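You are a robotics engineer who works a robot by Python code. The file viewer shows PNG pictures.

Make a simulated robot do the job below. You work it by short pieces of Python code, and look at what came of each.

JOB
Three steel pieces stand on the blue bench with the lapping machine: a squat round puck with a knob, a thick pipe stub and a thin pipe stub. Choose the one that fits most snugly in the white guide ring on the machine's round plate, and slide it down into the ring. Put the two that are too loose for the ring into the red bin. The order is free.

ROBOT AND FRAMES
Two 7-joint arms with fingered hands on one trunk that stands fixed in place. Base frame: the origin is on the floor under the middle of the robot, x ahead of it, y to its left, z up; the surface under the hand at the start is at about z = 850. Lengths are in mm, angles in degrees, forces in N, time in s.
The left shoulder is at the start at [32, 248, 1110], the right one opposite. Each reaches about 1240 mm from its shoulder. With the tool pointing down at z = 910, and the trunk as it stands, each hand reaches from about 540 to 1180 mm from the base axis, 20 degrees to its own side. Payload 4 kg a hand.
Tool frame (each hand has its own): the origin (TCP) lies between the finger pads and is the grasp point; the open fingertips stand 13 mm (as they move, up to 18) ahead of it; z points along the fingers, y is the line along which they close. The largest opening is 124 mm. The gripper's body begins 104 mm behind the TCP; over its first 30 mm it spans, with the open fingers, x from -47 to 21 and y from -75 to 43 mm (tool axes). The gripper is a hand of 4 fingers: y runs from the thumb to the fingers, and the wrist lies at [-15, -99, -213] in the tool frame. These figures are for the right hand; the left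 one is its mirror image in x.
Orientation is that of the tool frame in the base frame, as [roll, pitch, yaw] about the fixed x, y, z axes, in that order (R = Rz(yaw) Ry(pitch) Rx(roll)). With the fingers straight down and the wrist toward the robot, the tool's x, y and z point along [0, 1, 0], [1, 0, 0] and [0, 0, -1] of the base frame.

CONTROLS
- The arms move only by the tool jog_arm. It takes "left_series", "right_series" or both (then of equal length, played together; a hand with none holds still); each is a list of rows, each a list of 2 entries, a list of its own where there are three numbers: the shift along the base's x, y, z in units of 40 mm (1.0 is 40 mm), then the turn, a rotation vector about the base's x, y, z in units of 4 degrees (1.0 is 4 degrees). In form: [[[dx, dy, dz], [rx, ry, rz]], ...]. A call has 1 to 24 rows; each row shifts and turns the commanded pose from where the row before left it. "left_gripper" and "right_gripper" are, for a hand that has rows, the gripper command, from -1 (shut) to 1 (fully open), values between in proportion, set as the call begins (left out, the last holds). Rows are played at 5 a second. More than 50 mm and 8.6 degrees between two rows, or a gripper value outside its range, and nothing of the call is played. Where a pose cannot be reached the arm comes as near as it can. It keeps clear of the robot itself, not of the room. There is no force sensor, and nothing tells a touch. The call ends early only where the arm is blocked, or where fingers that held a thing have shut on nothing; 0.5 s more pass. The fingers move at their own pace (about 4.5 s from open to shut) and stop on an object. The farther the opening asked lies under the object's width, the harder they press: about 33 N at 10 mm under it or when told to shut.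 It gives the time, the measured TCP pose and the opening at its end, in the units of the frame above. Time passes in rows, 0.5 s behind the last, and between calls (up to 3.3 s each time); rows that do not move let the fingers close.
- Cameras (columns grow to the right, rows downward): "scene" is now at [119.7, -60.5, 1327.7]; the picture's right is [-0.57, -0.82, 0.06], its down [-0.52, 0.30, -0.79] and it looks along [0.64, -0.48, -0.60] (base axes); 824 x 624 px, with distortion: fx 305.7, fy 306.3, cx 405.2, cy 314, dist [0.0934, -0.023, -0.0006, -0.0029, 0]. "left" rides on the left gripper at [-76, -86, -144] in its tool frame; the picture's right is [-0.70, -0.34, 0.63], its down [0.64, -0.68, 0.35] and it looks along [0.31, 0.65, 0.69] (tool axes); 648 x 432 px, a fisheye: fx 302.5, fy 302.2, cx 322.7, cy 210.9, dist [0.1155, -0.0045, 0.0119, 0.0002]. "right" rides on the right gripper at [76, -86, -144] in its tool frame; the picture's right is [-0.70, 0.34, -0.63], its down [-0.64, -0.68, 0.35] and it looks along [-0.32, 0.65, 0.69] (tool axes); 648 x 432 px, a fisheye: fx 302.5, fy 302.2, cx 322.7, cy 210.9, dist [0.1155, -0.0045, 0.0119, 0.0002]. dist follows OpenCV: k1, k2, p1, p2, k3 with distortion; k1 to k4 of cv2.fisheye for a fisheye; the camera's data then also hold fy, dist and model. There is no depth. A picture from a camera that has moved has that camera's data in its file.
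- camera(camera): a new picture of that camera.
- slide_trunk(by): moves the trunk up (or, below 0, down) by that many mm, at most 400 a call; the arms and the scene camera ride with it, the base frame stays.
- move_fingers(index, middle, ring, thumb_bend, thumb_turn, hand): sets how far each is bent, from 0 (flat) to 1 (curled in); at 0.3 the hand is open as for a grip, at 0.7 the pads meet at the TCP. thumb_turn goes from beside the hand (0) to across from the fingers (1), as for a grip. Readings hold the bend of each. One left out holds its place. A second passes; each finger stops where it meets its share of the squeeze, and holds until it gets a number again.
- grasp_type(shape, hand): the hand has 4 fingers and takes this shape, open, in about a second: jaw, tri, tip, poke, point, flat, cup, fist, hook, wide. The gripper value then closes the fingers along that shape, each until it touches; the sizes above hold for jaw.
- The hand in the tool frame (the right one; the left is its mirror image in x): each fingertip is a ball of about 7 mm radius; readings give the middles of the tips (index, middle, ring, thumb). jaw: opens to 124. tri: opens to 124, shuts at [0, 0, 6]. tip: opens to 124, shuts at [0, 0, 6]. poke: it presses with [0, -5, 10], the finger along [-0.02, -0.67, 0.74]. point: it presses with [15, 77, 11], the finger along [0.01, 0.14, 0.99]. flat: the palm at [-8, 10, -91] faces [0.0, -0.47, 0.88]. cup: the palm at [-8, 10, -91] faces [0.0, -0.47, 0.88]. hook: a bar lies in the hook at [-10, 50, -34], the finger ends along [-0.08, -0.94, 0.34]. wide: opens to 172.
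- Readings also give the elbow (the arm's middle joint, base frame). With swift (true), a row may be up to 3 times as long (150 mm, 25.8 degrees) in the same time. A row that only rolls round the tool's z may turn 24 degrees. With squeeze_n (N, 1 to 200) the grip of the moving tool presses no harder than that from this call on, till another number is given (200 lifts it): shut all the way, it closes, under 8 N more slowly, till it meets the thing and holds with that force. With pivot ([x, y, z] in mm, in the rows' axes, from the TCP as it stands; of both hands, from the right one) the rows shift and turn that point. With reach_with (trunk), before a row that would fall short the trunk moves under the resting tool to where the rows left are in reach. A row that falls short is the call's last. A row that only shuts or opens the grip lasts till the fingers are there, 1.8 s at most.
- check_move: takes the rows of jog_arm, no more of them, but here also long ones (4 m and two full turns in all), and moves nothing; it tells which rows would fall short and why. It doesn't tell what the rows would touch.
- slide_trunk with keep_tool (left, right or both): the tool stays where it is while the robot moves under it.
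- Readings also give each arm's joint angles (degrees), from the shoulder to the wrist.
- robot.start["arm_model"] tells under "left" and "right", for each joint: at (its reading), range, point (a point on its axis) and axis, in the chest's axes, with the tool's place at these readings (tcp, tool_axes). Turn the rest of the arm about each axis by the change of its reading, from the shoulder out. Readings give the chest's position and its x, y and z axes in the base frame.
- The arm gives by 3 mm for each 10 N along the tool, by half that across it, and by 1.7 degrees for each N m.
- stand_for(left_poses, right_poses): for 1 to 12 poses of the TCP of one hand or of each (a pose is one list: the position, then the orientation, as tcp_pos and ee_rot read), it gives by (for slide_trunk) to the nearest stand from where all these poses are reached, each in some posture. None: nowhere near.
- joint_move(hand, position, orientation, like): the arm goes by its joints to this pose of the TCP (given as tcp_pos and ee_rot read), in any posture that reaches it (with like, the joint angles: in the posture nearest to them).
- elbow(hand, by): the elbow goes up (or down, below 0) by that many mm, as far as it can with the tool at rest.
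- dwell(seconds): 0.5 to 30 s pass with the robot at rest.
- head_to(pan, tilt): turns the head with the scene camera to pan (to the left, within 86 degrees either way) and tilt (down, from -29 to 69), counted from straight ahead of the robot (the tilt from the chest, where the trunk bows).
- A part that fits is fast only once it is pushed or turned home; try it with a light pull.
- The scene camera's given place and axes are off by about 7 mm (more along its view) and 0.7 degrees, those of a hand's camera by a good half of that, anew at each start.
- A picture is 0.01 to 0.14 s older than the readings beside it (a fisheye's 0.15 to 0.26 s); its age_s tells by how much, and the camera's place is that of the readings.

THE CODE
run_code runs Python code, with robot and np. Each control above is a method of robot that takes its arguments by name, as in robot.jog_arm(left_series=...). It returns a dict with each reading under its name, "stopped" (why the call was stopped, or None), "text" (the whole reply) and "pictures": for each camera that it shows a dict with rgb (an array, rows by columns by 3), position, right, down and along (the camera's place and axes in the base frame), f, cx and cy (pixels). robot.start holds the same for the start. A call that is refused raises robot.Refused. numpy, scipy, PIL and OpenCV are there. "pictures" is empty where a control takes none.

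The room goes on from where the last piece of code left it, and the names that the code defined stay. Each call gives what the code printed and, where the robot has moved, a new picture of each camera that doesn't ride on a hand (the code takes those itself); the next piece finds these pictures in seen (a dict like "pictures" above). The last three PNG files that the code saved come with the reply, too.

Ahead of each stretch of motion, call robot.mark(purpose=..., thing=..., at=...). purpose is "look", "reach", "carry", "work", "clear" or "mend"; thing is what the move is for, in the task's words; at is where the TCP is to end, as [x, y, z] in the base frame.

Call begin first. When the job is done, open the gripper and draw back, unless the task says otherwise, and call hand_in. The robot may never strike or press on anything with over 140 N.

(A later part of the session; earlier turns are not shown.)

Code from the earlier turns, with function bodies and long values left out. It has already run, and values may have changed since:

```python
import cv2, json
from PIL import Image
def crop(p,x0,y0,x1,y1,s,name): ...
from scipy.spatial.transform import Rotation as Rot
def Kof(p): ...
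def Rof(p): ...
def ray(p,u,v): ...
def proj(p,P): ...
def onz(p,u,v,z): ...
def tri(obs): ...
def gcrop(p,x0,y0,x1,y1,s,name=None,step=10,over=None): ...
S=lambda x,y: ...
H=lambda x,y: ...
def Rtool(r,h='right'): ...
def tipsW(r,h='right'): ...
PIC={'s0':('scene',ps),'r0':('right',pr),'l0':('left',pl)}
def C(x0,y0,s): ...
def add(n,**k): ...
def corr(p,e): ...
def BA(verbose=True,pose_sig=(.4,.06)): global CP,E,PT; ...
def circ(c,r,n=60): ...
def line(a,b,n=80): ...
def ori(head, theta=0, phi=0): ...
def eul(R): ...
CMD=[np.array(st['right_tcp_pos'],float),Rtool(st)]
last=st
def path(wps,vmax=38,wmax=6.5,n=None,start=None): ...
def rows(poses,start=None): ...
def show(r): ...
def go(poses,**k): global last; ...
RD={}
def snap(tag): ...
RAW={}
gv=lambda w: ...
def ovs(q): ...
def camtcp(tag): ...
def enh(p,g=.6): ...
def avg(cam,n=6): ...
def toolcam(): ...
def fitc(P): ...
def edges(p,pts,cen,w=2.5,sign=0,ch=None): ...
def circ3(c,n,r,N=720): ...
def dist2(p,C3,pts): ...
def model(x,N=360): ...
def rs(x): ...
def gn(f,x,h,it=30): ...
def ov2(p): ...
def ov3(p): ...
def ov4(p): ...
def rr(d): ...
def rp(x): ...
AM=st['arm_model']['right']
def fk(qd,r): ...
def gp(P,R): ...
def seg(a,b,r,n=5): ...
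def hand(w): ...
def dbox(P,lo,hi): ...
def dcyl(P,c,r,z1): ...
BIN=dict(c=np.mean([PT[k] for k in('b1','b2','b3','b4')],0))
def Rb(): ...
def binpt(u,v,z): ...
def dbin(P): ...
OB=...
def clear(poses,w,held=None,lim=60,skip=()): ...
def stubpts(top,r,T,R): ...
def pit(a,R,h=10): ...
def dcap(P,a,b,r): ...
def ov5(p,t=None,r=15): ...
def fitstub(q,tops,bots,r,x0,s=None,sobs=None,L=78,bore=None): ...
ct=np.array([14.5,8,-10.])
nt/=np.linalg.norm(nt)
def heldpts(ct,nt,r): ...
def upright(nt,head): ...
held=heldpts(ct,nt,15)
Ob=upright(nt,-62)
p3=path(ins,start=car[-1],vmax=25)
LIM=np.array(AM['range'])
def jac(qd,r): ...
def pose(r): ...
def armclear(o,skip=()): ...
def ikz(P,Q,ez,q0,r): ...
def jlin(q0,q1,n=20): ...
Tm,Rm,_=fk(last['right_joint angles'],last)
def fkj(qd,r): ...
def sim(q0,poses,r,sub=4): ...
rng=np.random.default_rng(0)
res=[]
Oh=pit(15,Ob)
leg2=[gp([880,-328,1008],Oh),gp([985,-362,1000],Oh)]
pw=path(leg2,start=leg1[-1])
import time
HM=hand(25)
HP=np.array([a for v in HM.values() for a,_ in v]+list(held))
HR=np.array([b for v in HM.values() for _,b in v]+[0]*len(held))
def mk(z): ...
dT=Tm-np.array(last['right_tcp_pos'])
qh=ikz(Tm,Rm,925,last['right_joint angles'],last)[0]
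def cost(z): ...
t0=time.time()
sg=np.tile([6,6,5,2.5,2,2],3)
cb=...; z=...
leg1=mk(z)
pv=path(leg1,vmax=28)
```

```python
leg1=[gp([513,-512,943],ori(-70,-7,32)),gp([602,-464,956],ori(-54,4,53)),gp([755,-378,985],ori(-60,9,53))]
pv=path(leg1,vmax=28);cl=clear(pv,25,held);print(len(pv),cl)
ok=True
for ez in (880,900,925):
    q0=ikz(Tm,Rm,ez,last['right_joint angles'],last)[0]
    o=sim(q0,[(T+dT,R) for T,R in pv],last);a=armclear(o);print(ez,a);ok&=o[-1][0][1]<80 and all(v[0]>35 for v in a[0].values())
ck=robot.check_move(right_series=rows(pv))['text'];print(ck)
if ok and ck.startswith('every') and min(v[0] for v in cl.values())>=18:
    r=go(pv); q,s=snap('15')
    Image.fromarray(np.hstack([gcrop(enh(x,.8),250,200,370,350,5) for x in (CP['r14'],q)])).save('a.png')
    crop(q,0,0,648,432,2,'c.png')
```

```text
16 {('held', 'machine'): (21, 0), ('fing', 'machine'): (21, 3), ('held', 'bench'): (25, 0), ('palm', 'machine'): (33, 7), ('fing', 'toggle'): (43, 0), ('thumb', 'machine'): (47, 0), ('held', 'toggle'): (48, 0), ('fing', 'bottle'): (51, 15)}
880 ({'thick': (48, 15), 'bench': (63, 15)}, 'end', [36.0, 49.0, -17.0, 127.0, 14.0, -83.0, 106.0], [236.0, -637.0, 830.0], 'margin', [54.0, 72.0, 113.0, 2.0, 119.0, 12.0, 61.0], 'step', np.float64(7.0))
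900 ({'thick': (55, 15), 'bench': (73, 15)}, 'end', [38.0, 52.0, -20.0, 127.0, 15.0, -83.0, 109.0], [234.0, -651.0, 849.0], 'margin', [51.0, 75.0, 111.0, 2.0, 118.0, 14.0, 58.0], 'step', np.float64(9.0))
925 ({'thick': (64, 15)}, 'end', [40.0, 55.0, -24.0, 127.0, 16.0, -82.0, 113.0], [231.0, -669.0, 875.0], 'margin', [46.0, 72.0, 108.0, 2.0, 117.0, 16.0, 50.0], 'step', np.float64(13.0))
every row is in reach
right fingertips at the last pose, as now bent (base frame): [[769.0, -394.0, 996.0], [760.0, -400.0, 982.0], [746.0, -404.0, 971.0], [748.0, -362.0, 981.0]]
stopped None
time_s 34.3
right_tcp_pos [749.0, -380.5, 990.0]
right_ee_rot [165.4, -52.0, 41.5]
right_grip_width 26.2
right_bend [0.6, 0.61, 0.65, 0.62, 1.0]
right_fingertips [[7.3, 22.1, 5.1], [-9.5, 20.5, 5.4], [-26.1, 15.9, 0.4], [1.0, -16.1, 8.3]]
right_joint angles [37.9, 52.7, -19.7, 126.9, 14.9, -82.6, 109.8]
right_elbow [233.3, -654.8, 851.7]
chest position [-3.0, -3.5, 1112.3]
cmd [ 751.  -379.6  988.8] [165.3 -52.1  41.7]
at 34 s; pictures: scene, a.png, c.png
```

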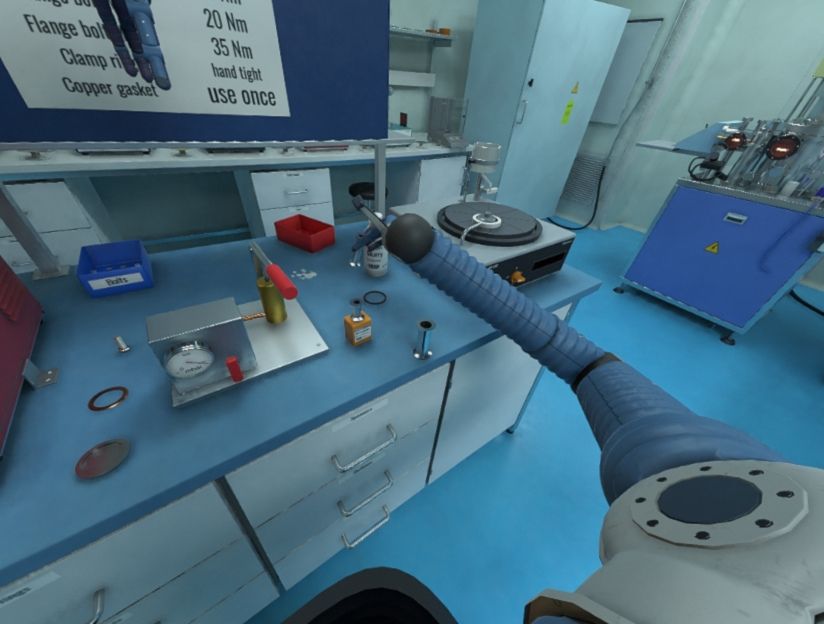

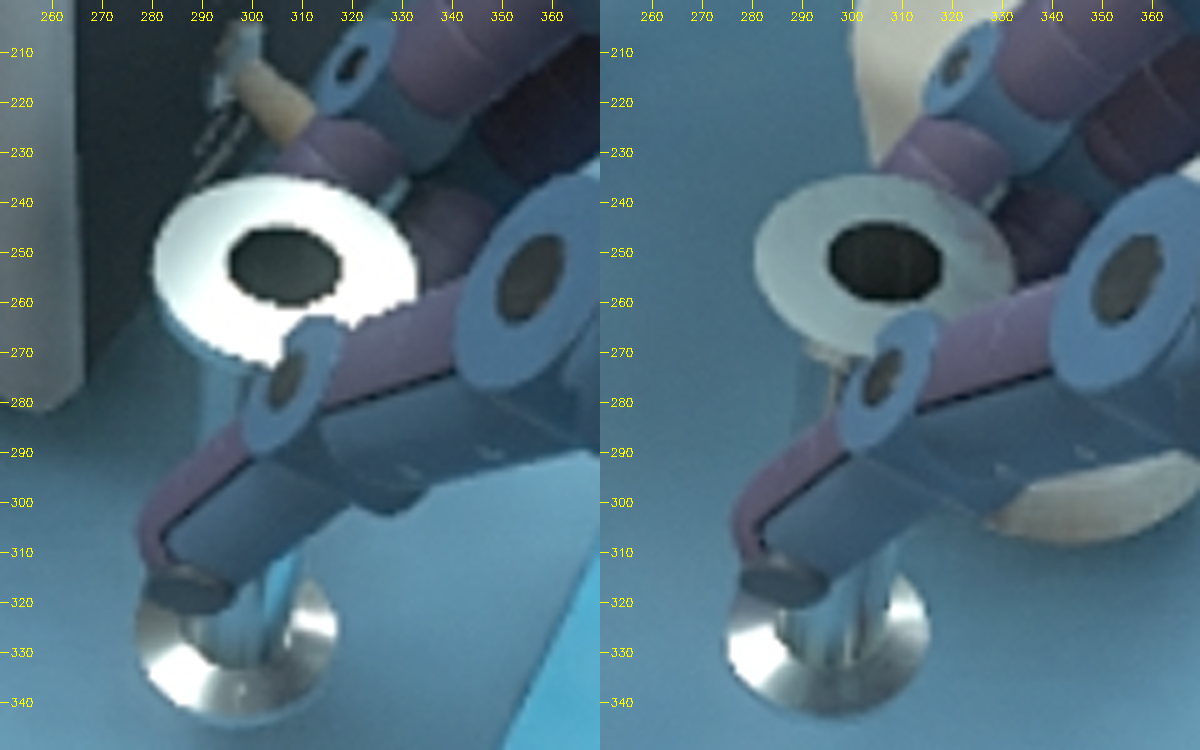

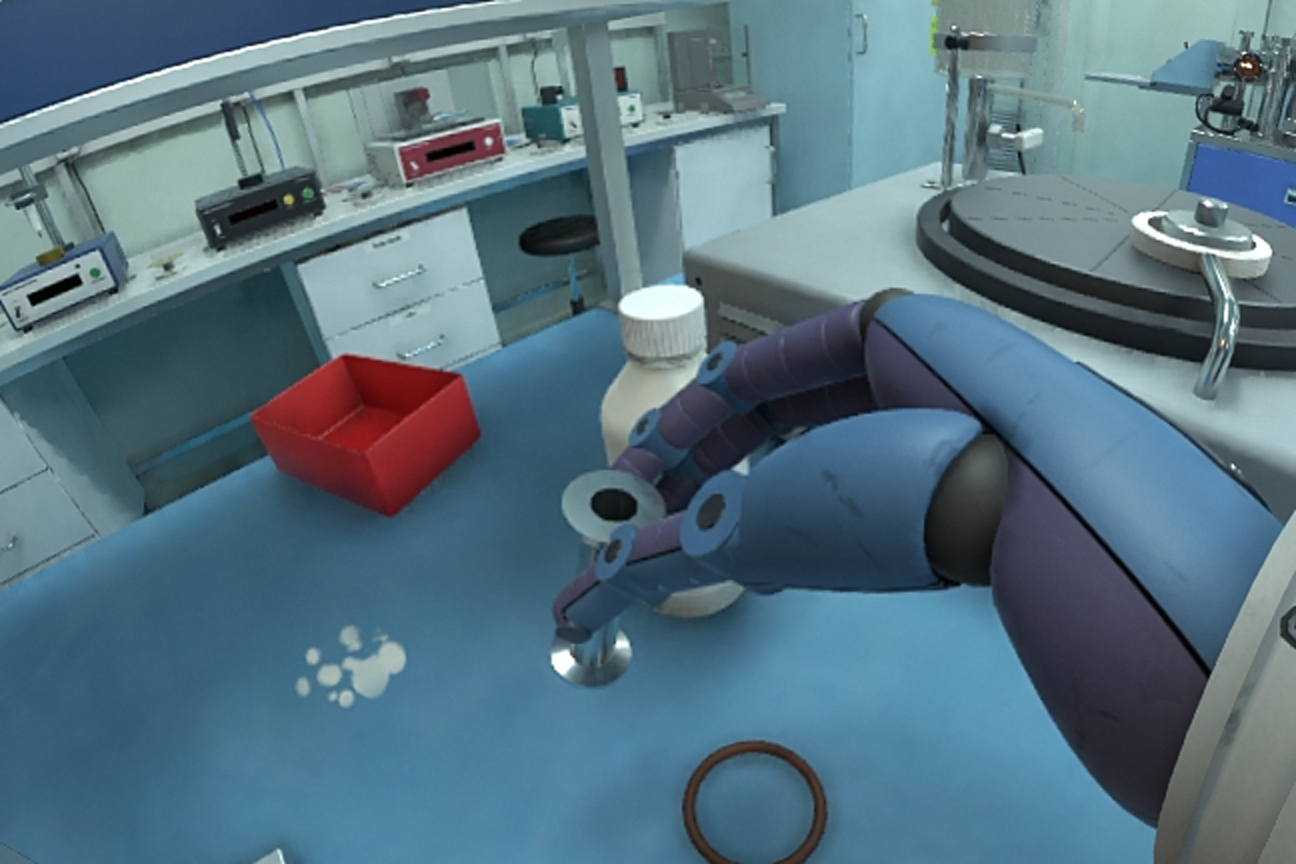

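```python
gcrop(q,115,165,255,270,8,'a.png',over=[(proj(q,[PT[k] for k in ('b1','b2','b3','b4','b3b','b4b')]),(0,255,255))])
gcrop(q,0,0,400,130,3,'b.png',step=20,over=[(proj(q,line([1003,-710,1146],[1003,200,1146])),(255,0,0)),(proj(q,line([1003,-710,1158],[1003,200,1158])),(255,255,0))])
gcrop(enh(s,.8),335,185,395,280,11,'c.png')
```

```text
at 34 s; pictures: a.png, b.png, c.png
```

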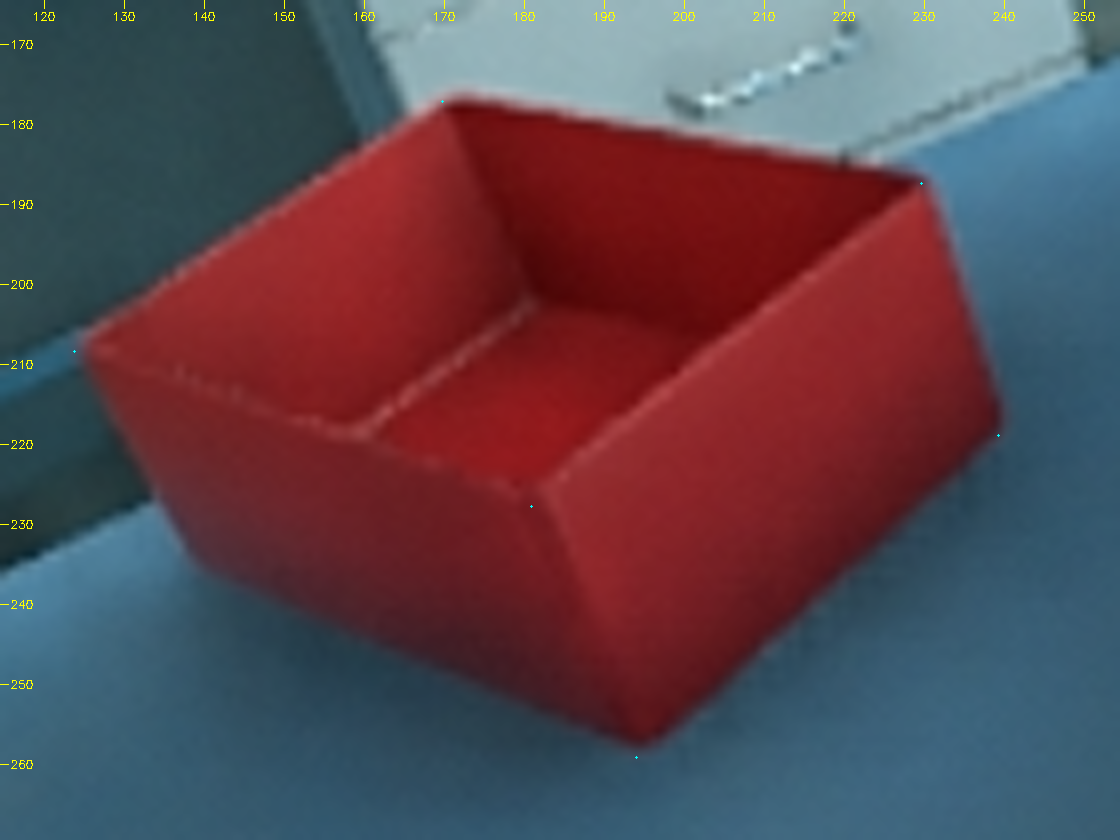

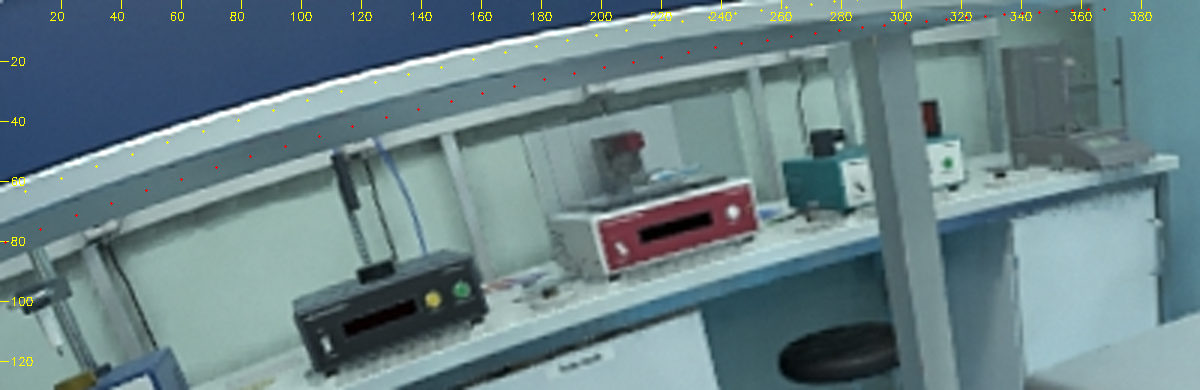

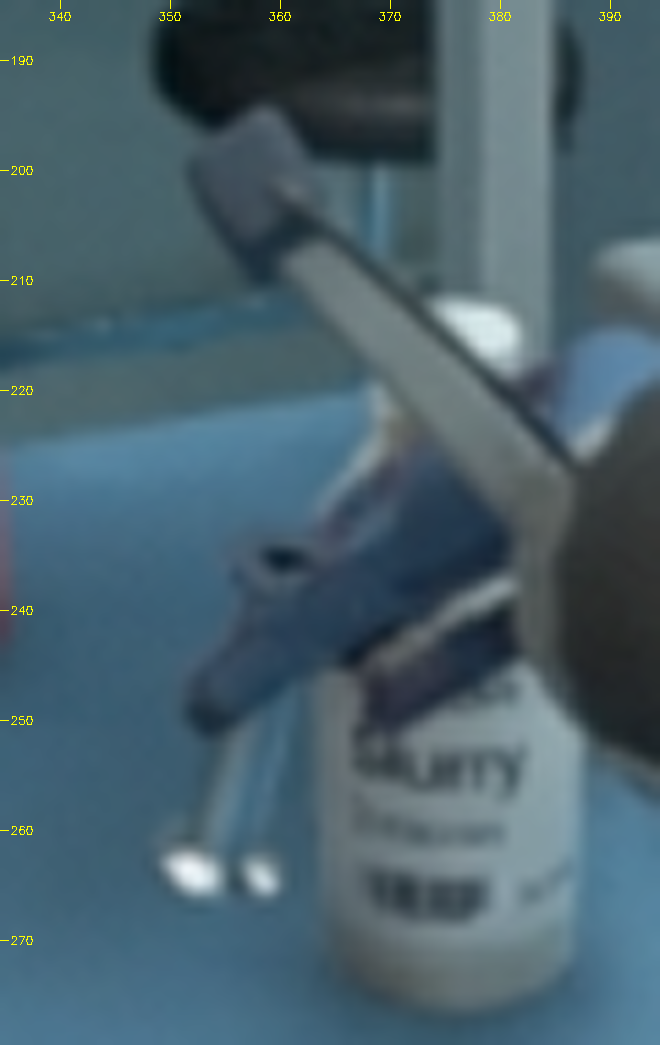

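```python
PIC['r15']=RAW['r15'];a15=C(115,165,8)
for k,v in dict(b1=(80,345),b2=(450,93),b3=(930,176),b4=(539,499),b4b=(645,750),b3b=(1006,425)).items(): add(k,r15=a15(*v))
add('spl1',r15=H(329,674));add('spl2',r15=H(313,656));add('bottle',r15=H(662,302));add('mscr3',r15=H(699,283))
BA(False,pose_sig=(.9,.1))
for k in ('b1','b2','b3','b4','b3b','b4b','spl1','spl2','bottle','thick'): print(k,PT[k].round(1))
BIN['c']=np.mean([PT[k] for k in('b1','b2','b3','b4')],0);u_=PT['b1']+PT['b2']-PT['b3']-PT['b4'];BIN['a']=np.degrees(np.arctan2(u_[1],u_[0]));print(BIN)
q=CP['r15'];s=corr(RAW['s15'][1],E['scene'])
print('floor corner',[(z,((onz(q,*a15(533,298),z)-BIN['c'])@Rb()).round(1)) for z in (852,854,856)])
b15=C(250-120,200,5);c15=C(335,185,11)
T=camtcp('15');R=Rtool(RD['15']);n0=R@nt
c,n=fitstub(q,[b15(*x) for x in [(875,175),(790,200),(754,260),(775,320),(840,353),(960,195),(1010,250)]],[b15(*x) for x in [(726,635),(752,690),(825,716),(900,690),(930,630),(912,582)]],15,[*(T+R@ct),n0[0]/n0[2],n0[1]/n0[2]],s,[(0,c15(283,558)),(77,c15(220,865))],bore=b15(885,262))
ct=R.T@(c-T);nt=R.T@n;print(ct,nt)
robot.mark(purpose='carry',thing='thin pipe stub to the red bin',at=[1117,-359,918])
r=robot.elbow(hand='right',by=310);last=r;show(r)
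```

```text
b1 [1158.3 -280.1  911.5]
b2 [1202.  -376.4  912.7]
b3 [1060.  -441.3  912. ]
b4 [1014.4 -345.1  910.6]
b3b [1057.9 -439.7  853. ]
b4b [1015.  -342.9  853.9]
spl1 [ 910.5 -263.4  852.4]
spl2 [ 930.7 -258.4  852.3]
bottle [ 827.8 -464.6 1021.8]
thick [ 479.2 -380.9  930.8]
{'c': array([1108.67817108, -360.71375819,  911.68280973]), 'a': np.float64(24.432607649285398), 'L': 79, 'W': 53.5}
floor corner [(852, array([ 85.6, -56.8, -59.7])), (854, array([ 82. , -54.7, -57.7])), (856, array([ 78.3, -52.5, -55.7]))]
top [ 753.4 -382.3 1008.8] n [-0.203 -0.171  0.964] tilt 15.4 res 1.2
[15.02213612  6.35557479 -8.70521861] [ 0.59637531  0.19610425 -0.77838269]
stopped None
time_s 38.4
right_tcp_pos [749.8, -380.4, 988.4]
right_ee_rot [165.5, -51.9, 41.5]
right_grip_width 25.5
right_bend [0.6, 0.61, 0.65, 0.63, 1.0]
right_fingertips [[7.3, 22.1, 5.1], [-9.5, 20.5, 5.4], [-26.1, 15.9, 0.4], [1.0, -16.1, 8.3]]
right_joint angles [113.9, 71.3, -112.9, 126.9, 22.0, -69.4, 148.7]
right_elbow [224.0, -731.7, 1162.3]
chest position [-2.4, -4.1, 1115.1]
at 38 s; pictures: scene
```

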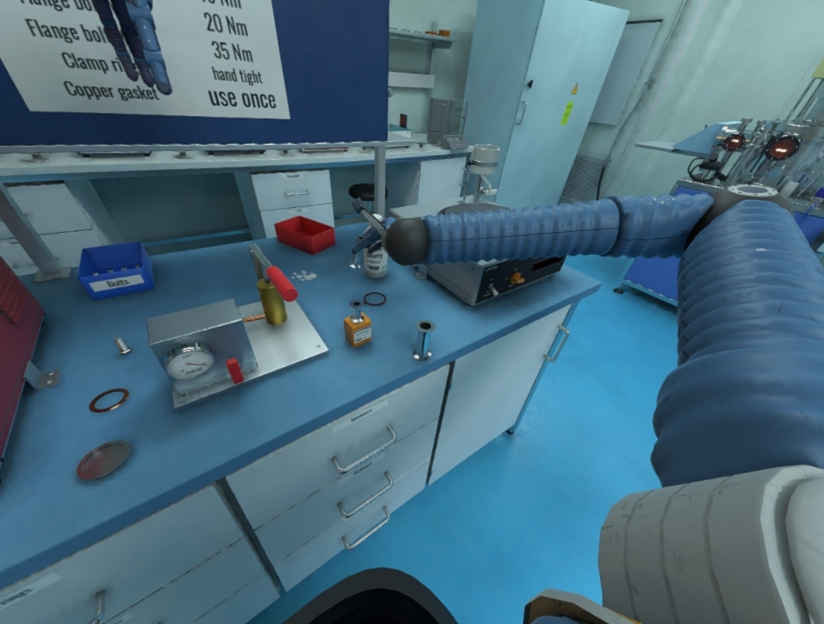

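```python
held=heldpts(ct,nt,15);Ob=upright(nt,-64);Oh=pit(15,Ob);bt=ct-80*nt
def bp(P,R): return (np.array(P,float)-R@bt,R)
wps=[gp([815,-335,1003],Oh),gp([900,-328,1005],Oh),gp([990,-362,998],Oh),gp(binpt(-56,3,984),Oh),gp(binpt(-24,0,950),pit(8,Ob)),bp(binpt(14,0,864),Ob)]
pw=path(wps,vmax=28);cl=clear(pw,25,held);print(len(pw),cl)
a=armclear(sim(last['right_joint angles'],pw,last));print(a)
ck=robot.check_move(right_series=rows(pw))['text'];print(ck)
if ck.startswith('every') and all(v[0]>30 for v in a[0].values()) and all(v[0]>=(15 if k[1]=='bin' else 30) for k,v in cl.items() if k[1]!='bench'):
    r=go(pw); q,s=snap('16')
    crop(q,0,0,648,432,2,'c.png'); gcrop(enh(s,.8),250,130,400,280,7,'b.png')
```

```text
17 {('held', 'bench'): (14, 16), ('thumb', 'bin'): (19, 16), ('held', 'bin'): (21, 11), ('fing', 'bin'): (22, 16), ('cam', 'shelf'): (38, 14), ('fing', 'bottle'): (39, 5), ('palm', 'bottle'): (51, 8), ('palm', 'bin'): (54, 16), ('fing', 'bench'): (58, 16), ('thumb', 'bench'): (59, 16)}
({'pump': (67, 5), 'bottle': (59, 13), 'shelf': (62, 16)}, 'end', [103.0, 31.0, -112.0, 61.0, 43.0, -55.0, 128.0], [495.0, -483.0, 1160.0], 'margin', [57.0, 54.0, 34.0, 18.0, 121.0, 34.0, 19.0], 'step', np.float64(6.0))
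every row is in reach
right fingertips at the last pose, as now bent (base frame): [[1131.0, -371.0, 932.0], [1119.0, -377.0, 922.0], [1103.0, -381.0, 915.0], [1111.0, -340.0, 918.0]]
stopped None
time_s 42.3
right_tcp_pos [1112.4, -354.7, 926.3]
right_ee_rot [165.9, -36.7, 34.4]
right_grip_width 24.0
right_bend [0.59, 0.61, 0.65, 0.64, 1.0]
right_fingertips [[7.3, 22.1, 5.1], [-8.2, 20.6, 4.3], [-26.1, 15.9, 0.4], [0.0, -15.6, 7.0]]
right_joint angles [105.1, 31.2, -113.5, 62.6, 43.5, -55.9, 129.1]
right_elbow [490.0, -487.6, 1166.9]
chest position [-0.7, -2.4, 1112.9]
cmd [1114.1 -355.1  927. ] [165.9 -36.6  34.5]
at 42 s; pictures: scene, c.png, b.png
```

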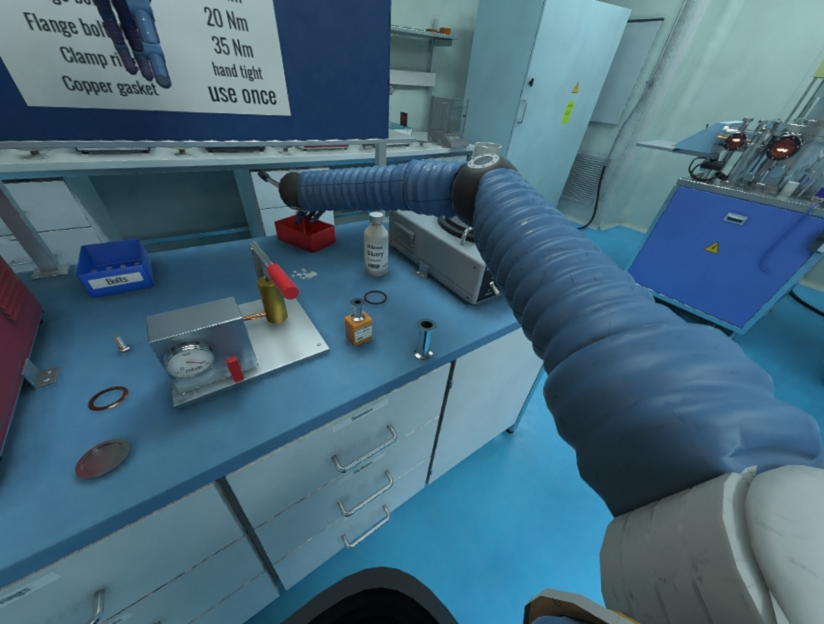

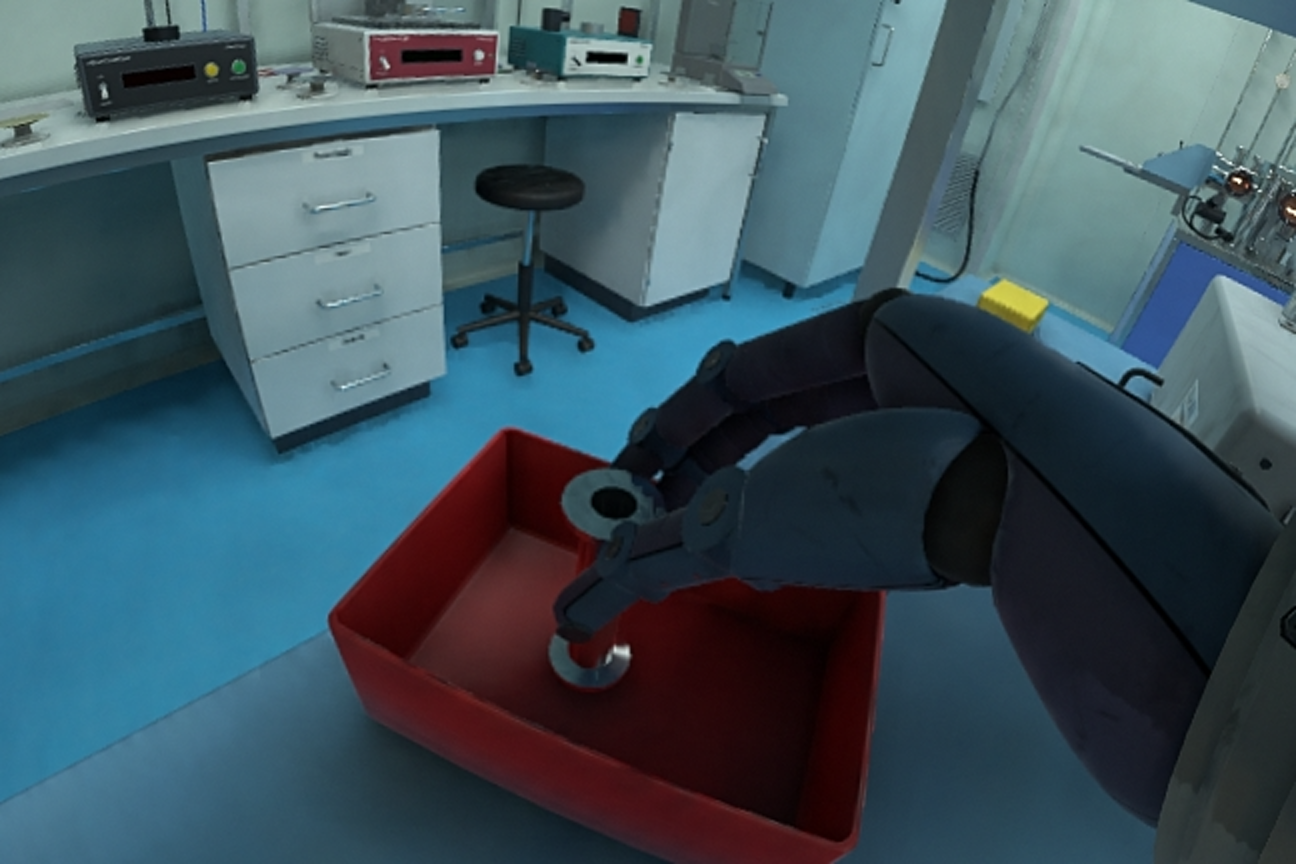

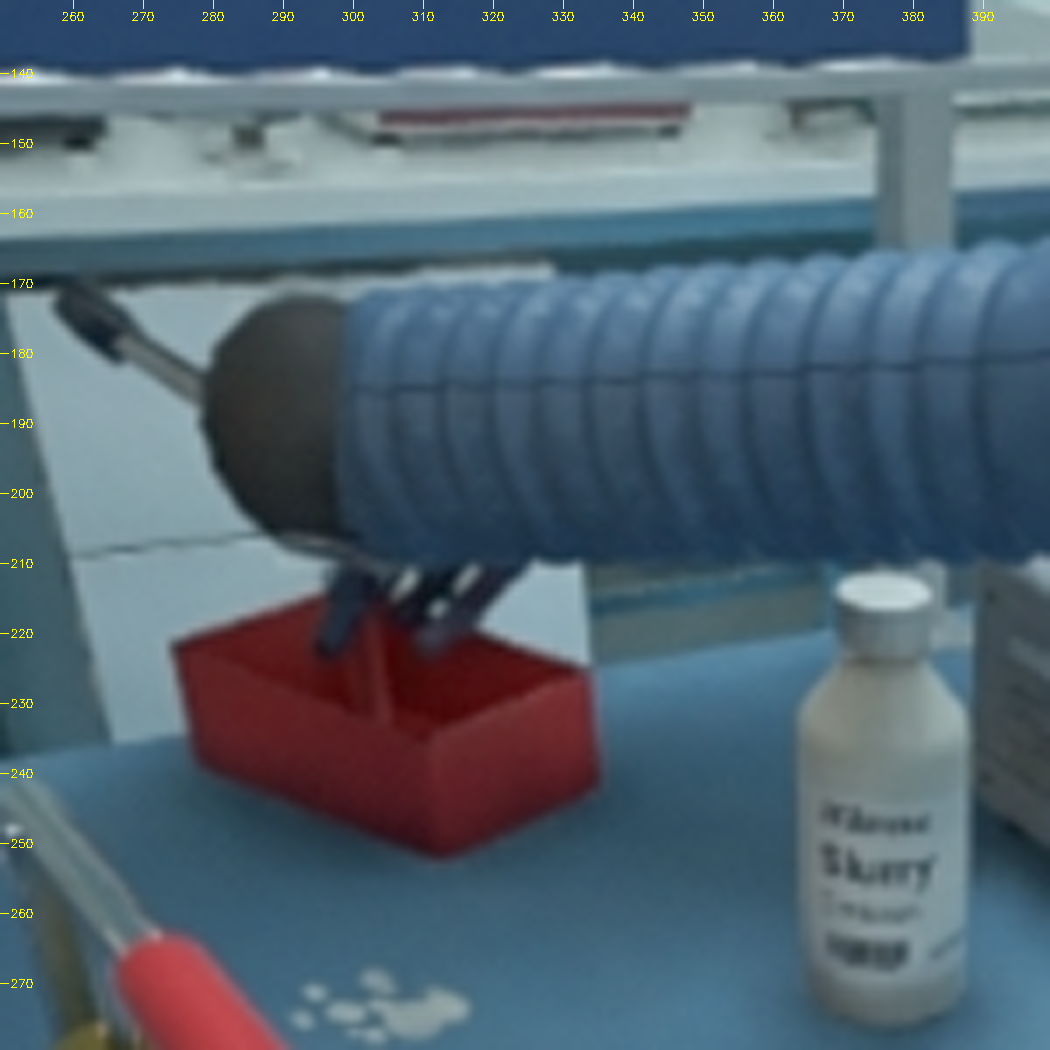

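```python
T=camtcp('16');R=Rtool(RD['16']);print(T,T+R@bt)
fl=[binpt(u,v,855.5) for u,v in ((76,-50.5),(76,50.5),(-76,50.5),(-76,-50.5),(76,-50.5))]
gcrop(enh(q,.65),155,200,455,432,4,'a.png',step=20,over=[(proj(q,[PT[k] for k in ('b1','b2','b3','b4')]),(0,255,255)),(proj(q,np.vstack([line(a,b,20) for a,b in zip(fl[:-1],fl[1:])])),(255,255,0)),(proj(q,circ3(T+R@ct,R@nt,15,30)),(0,255,0)),(proj(q,circ3(T+R@(ct-78*nt),R@nt,15,30)),(0,255,0))])
print('floor',tri([(q,*H(511,527)),(CP['r15'],*a15(533,298))]),'b2',tri([(q,*H(505,427)),(CP['r15'],*a15(450,93))]),'b1',tri([(q,*H(327,617)),(CP['r15'],*a15(80,345))]),'b4',tri([(q,*H(853,852)),(CP['r15'],*a15(539,499))]))
```

```text
[1112.60169386 -355.21227248  927.60115755] [1119.97432467 -355.0092141   864.58962394]
floor (array([1193.4, -374.4,  859.2]), [1.2, 1.2]) b2 (array([1199.4, -375.5,  913. ]), [1.0, 1.0]) b1 (array([1157.3, -280. ,  911.7]), [0.1, 0.1]) b4 (array([1013.4, -344.2,  910.8]), [0.8, 0.8])
at 42 s; pictures: a.png
```

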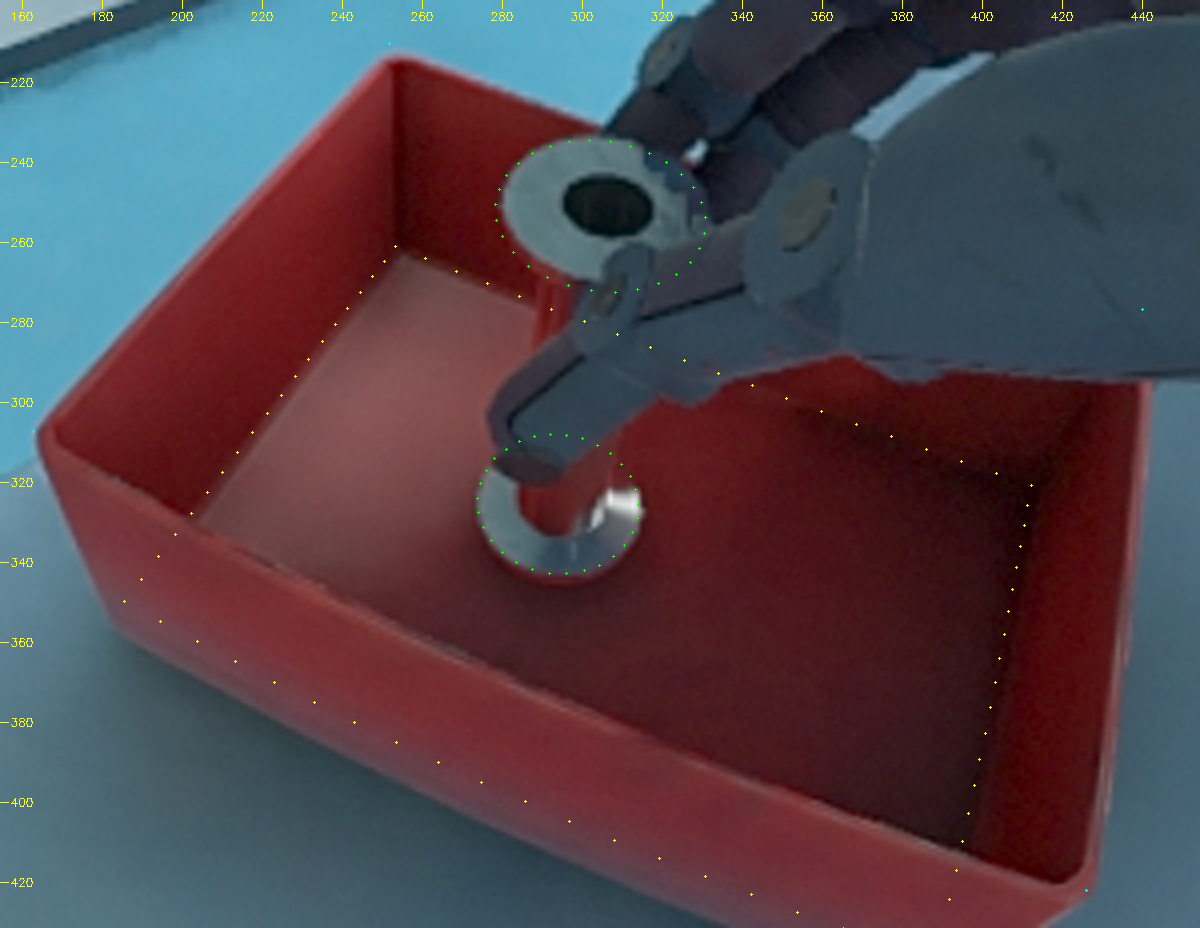

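```python
b=CMD[0].copy();ud=Rb()[:,0]
r=go([(b+3*ud+[0,0,-4],Ob),(b+4*ud+[0,0,-7.5],Ob),(b+4*ud+[0,0,-9.5],Ob)])
q,s=snap('17')
a=gcrop(enh(q,.65),240,200,380,370,4)
Image.fromarray(np.hstack([gcrop(enh(CP['r16'],.65),240,200,380,370,4),a])).save('a.png')
print(camtcp('17'))
```

```text
stopped None
time_s 43.3
right_tcp_pos [1116.6, -353.6, 917.2]
right_ee_rot [165.9, -36.7, 34.4]
right_grip_width 24.0
right_bend [0.59, 0.61, 0.65, 0.64, 1.0]
right_fingertips [[7.3, 22.1, 5.1], [-8.2, 20.6, 4.3], [-26.1, 15.9, 0.4], [0.0, -15.6, 7.0]]
right_joint angles [104.3, 30.7, -113.2, 61.5, 43.2, -55.4, 129.3]
right_elbow [494.9, -482.9, 1163.2]
chest position [-0.7, -2.2, 1112.9]
cmd [1117.8 -353.4  917.5] [165.9 -36.6  34.5]
[1117.80169386 -353.41227248  919.50115755]
at 43 s; pictures: scene, a.png
```

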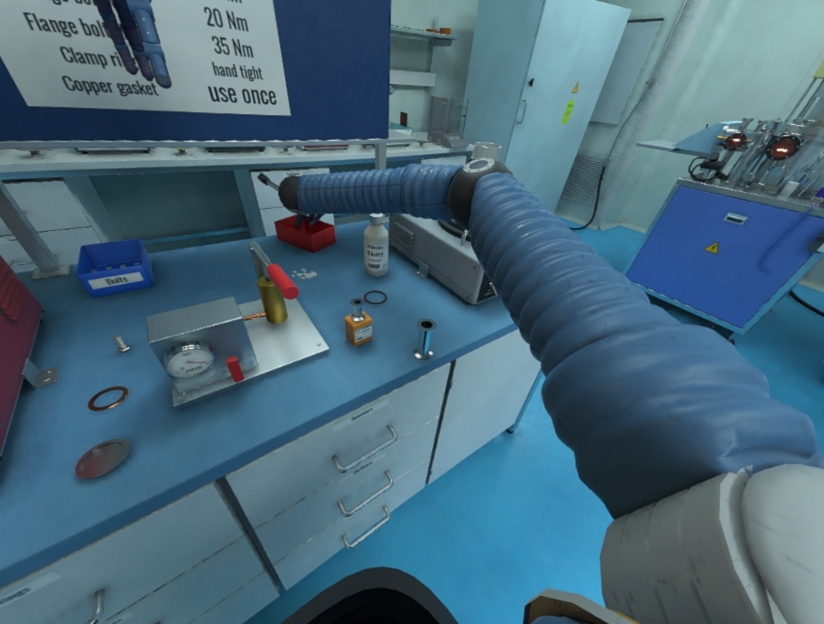

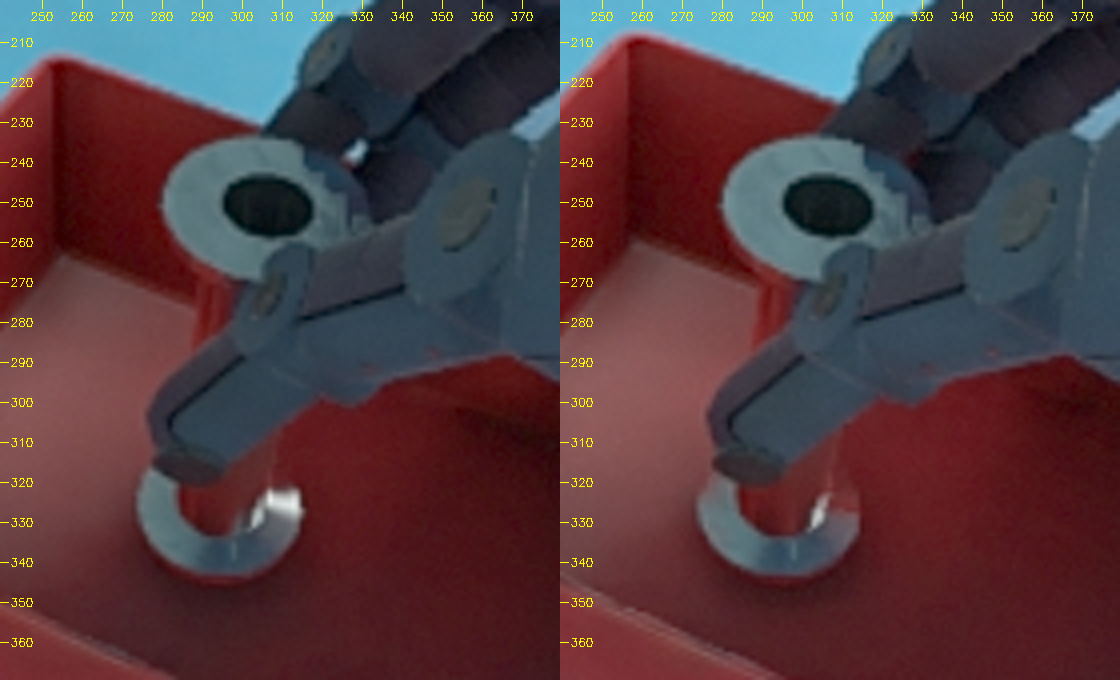

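```python
robot.mark(purpose='clear',thing='thin pipe stub',at=[1050,-378,965])
print(clear([(CMD[0]+[0,0,-1.5],Ob)],48,lim=30))
r=go([(CMD[0]+[0,0,-1.5],Ob)]*6,right_gripper=gv(48))
q,s=snap('18');show(RD['18'])
gcrop(enh(q,.65),155,190,455,432,4,'a.png',step=20)
gcrop(enh(s,.8),265,195,345,260,12,'b.png')
```

```text
{('thumb', 'bin'): (4, 0), ('fing', 'bin'): (9, 0)}
stopped None
time_s 44.9
right_tcp_pos [1116.9, -354.4, 915.1]
right_ee_rot [165.9, -36.7, 34.4]
right_grip_width 47.9
right_bend [0.54, 0.54, 0.55, 0.55, 1.0]
right_fingertips [[7.6, 31.3, 5.6], [-8.9, 32.1, 4.7], [-25.2, 32.1, -0.2], [0.1, -32.2, 6.8]]
right_joint angles [104.1, 30.7, -113.2, 61.5, 43.0, -55.4, 129.4]
right_elbow [493.2, -487.8, 1160.2]
chest position [-0.7, -2.2, 1112.9]
cmd [1117.8 -353.4  916. ] [165.9 -36.6  34.5]
stopped None
time_s 44.9
right_tcp_pos [1116.9, -354.4, 915.1]
right_ee_rot [165.9, -36.7, 34.4]
right_grip_width 47.9
right_bend [0.54, 0.54, 0.55, 0.55, 1.0]
right_fingertips [[7.6, 31.3, 5.6], [-8.9, 32.1, 4.7], [-25.2, 32.1, -0.2], [0.1, -32.2, 6.8]]
right_joint angles [104.1, 30.7, -113.2, 61.5, 43.0, -55.4, 129.4]
right_elbow [493.2, -487.8, 1160.2]
chest position [-0.7, -2.2, 1112.9]
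at 45 s; pictures: scene, a.png, b.png
```

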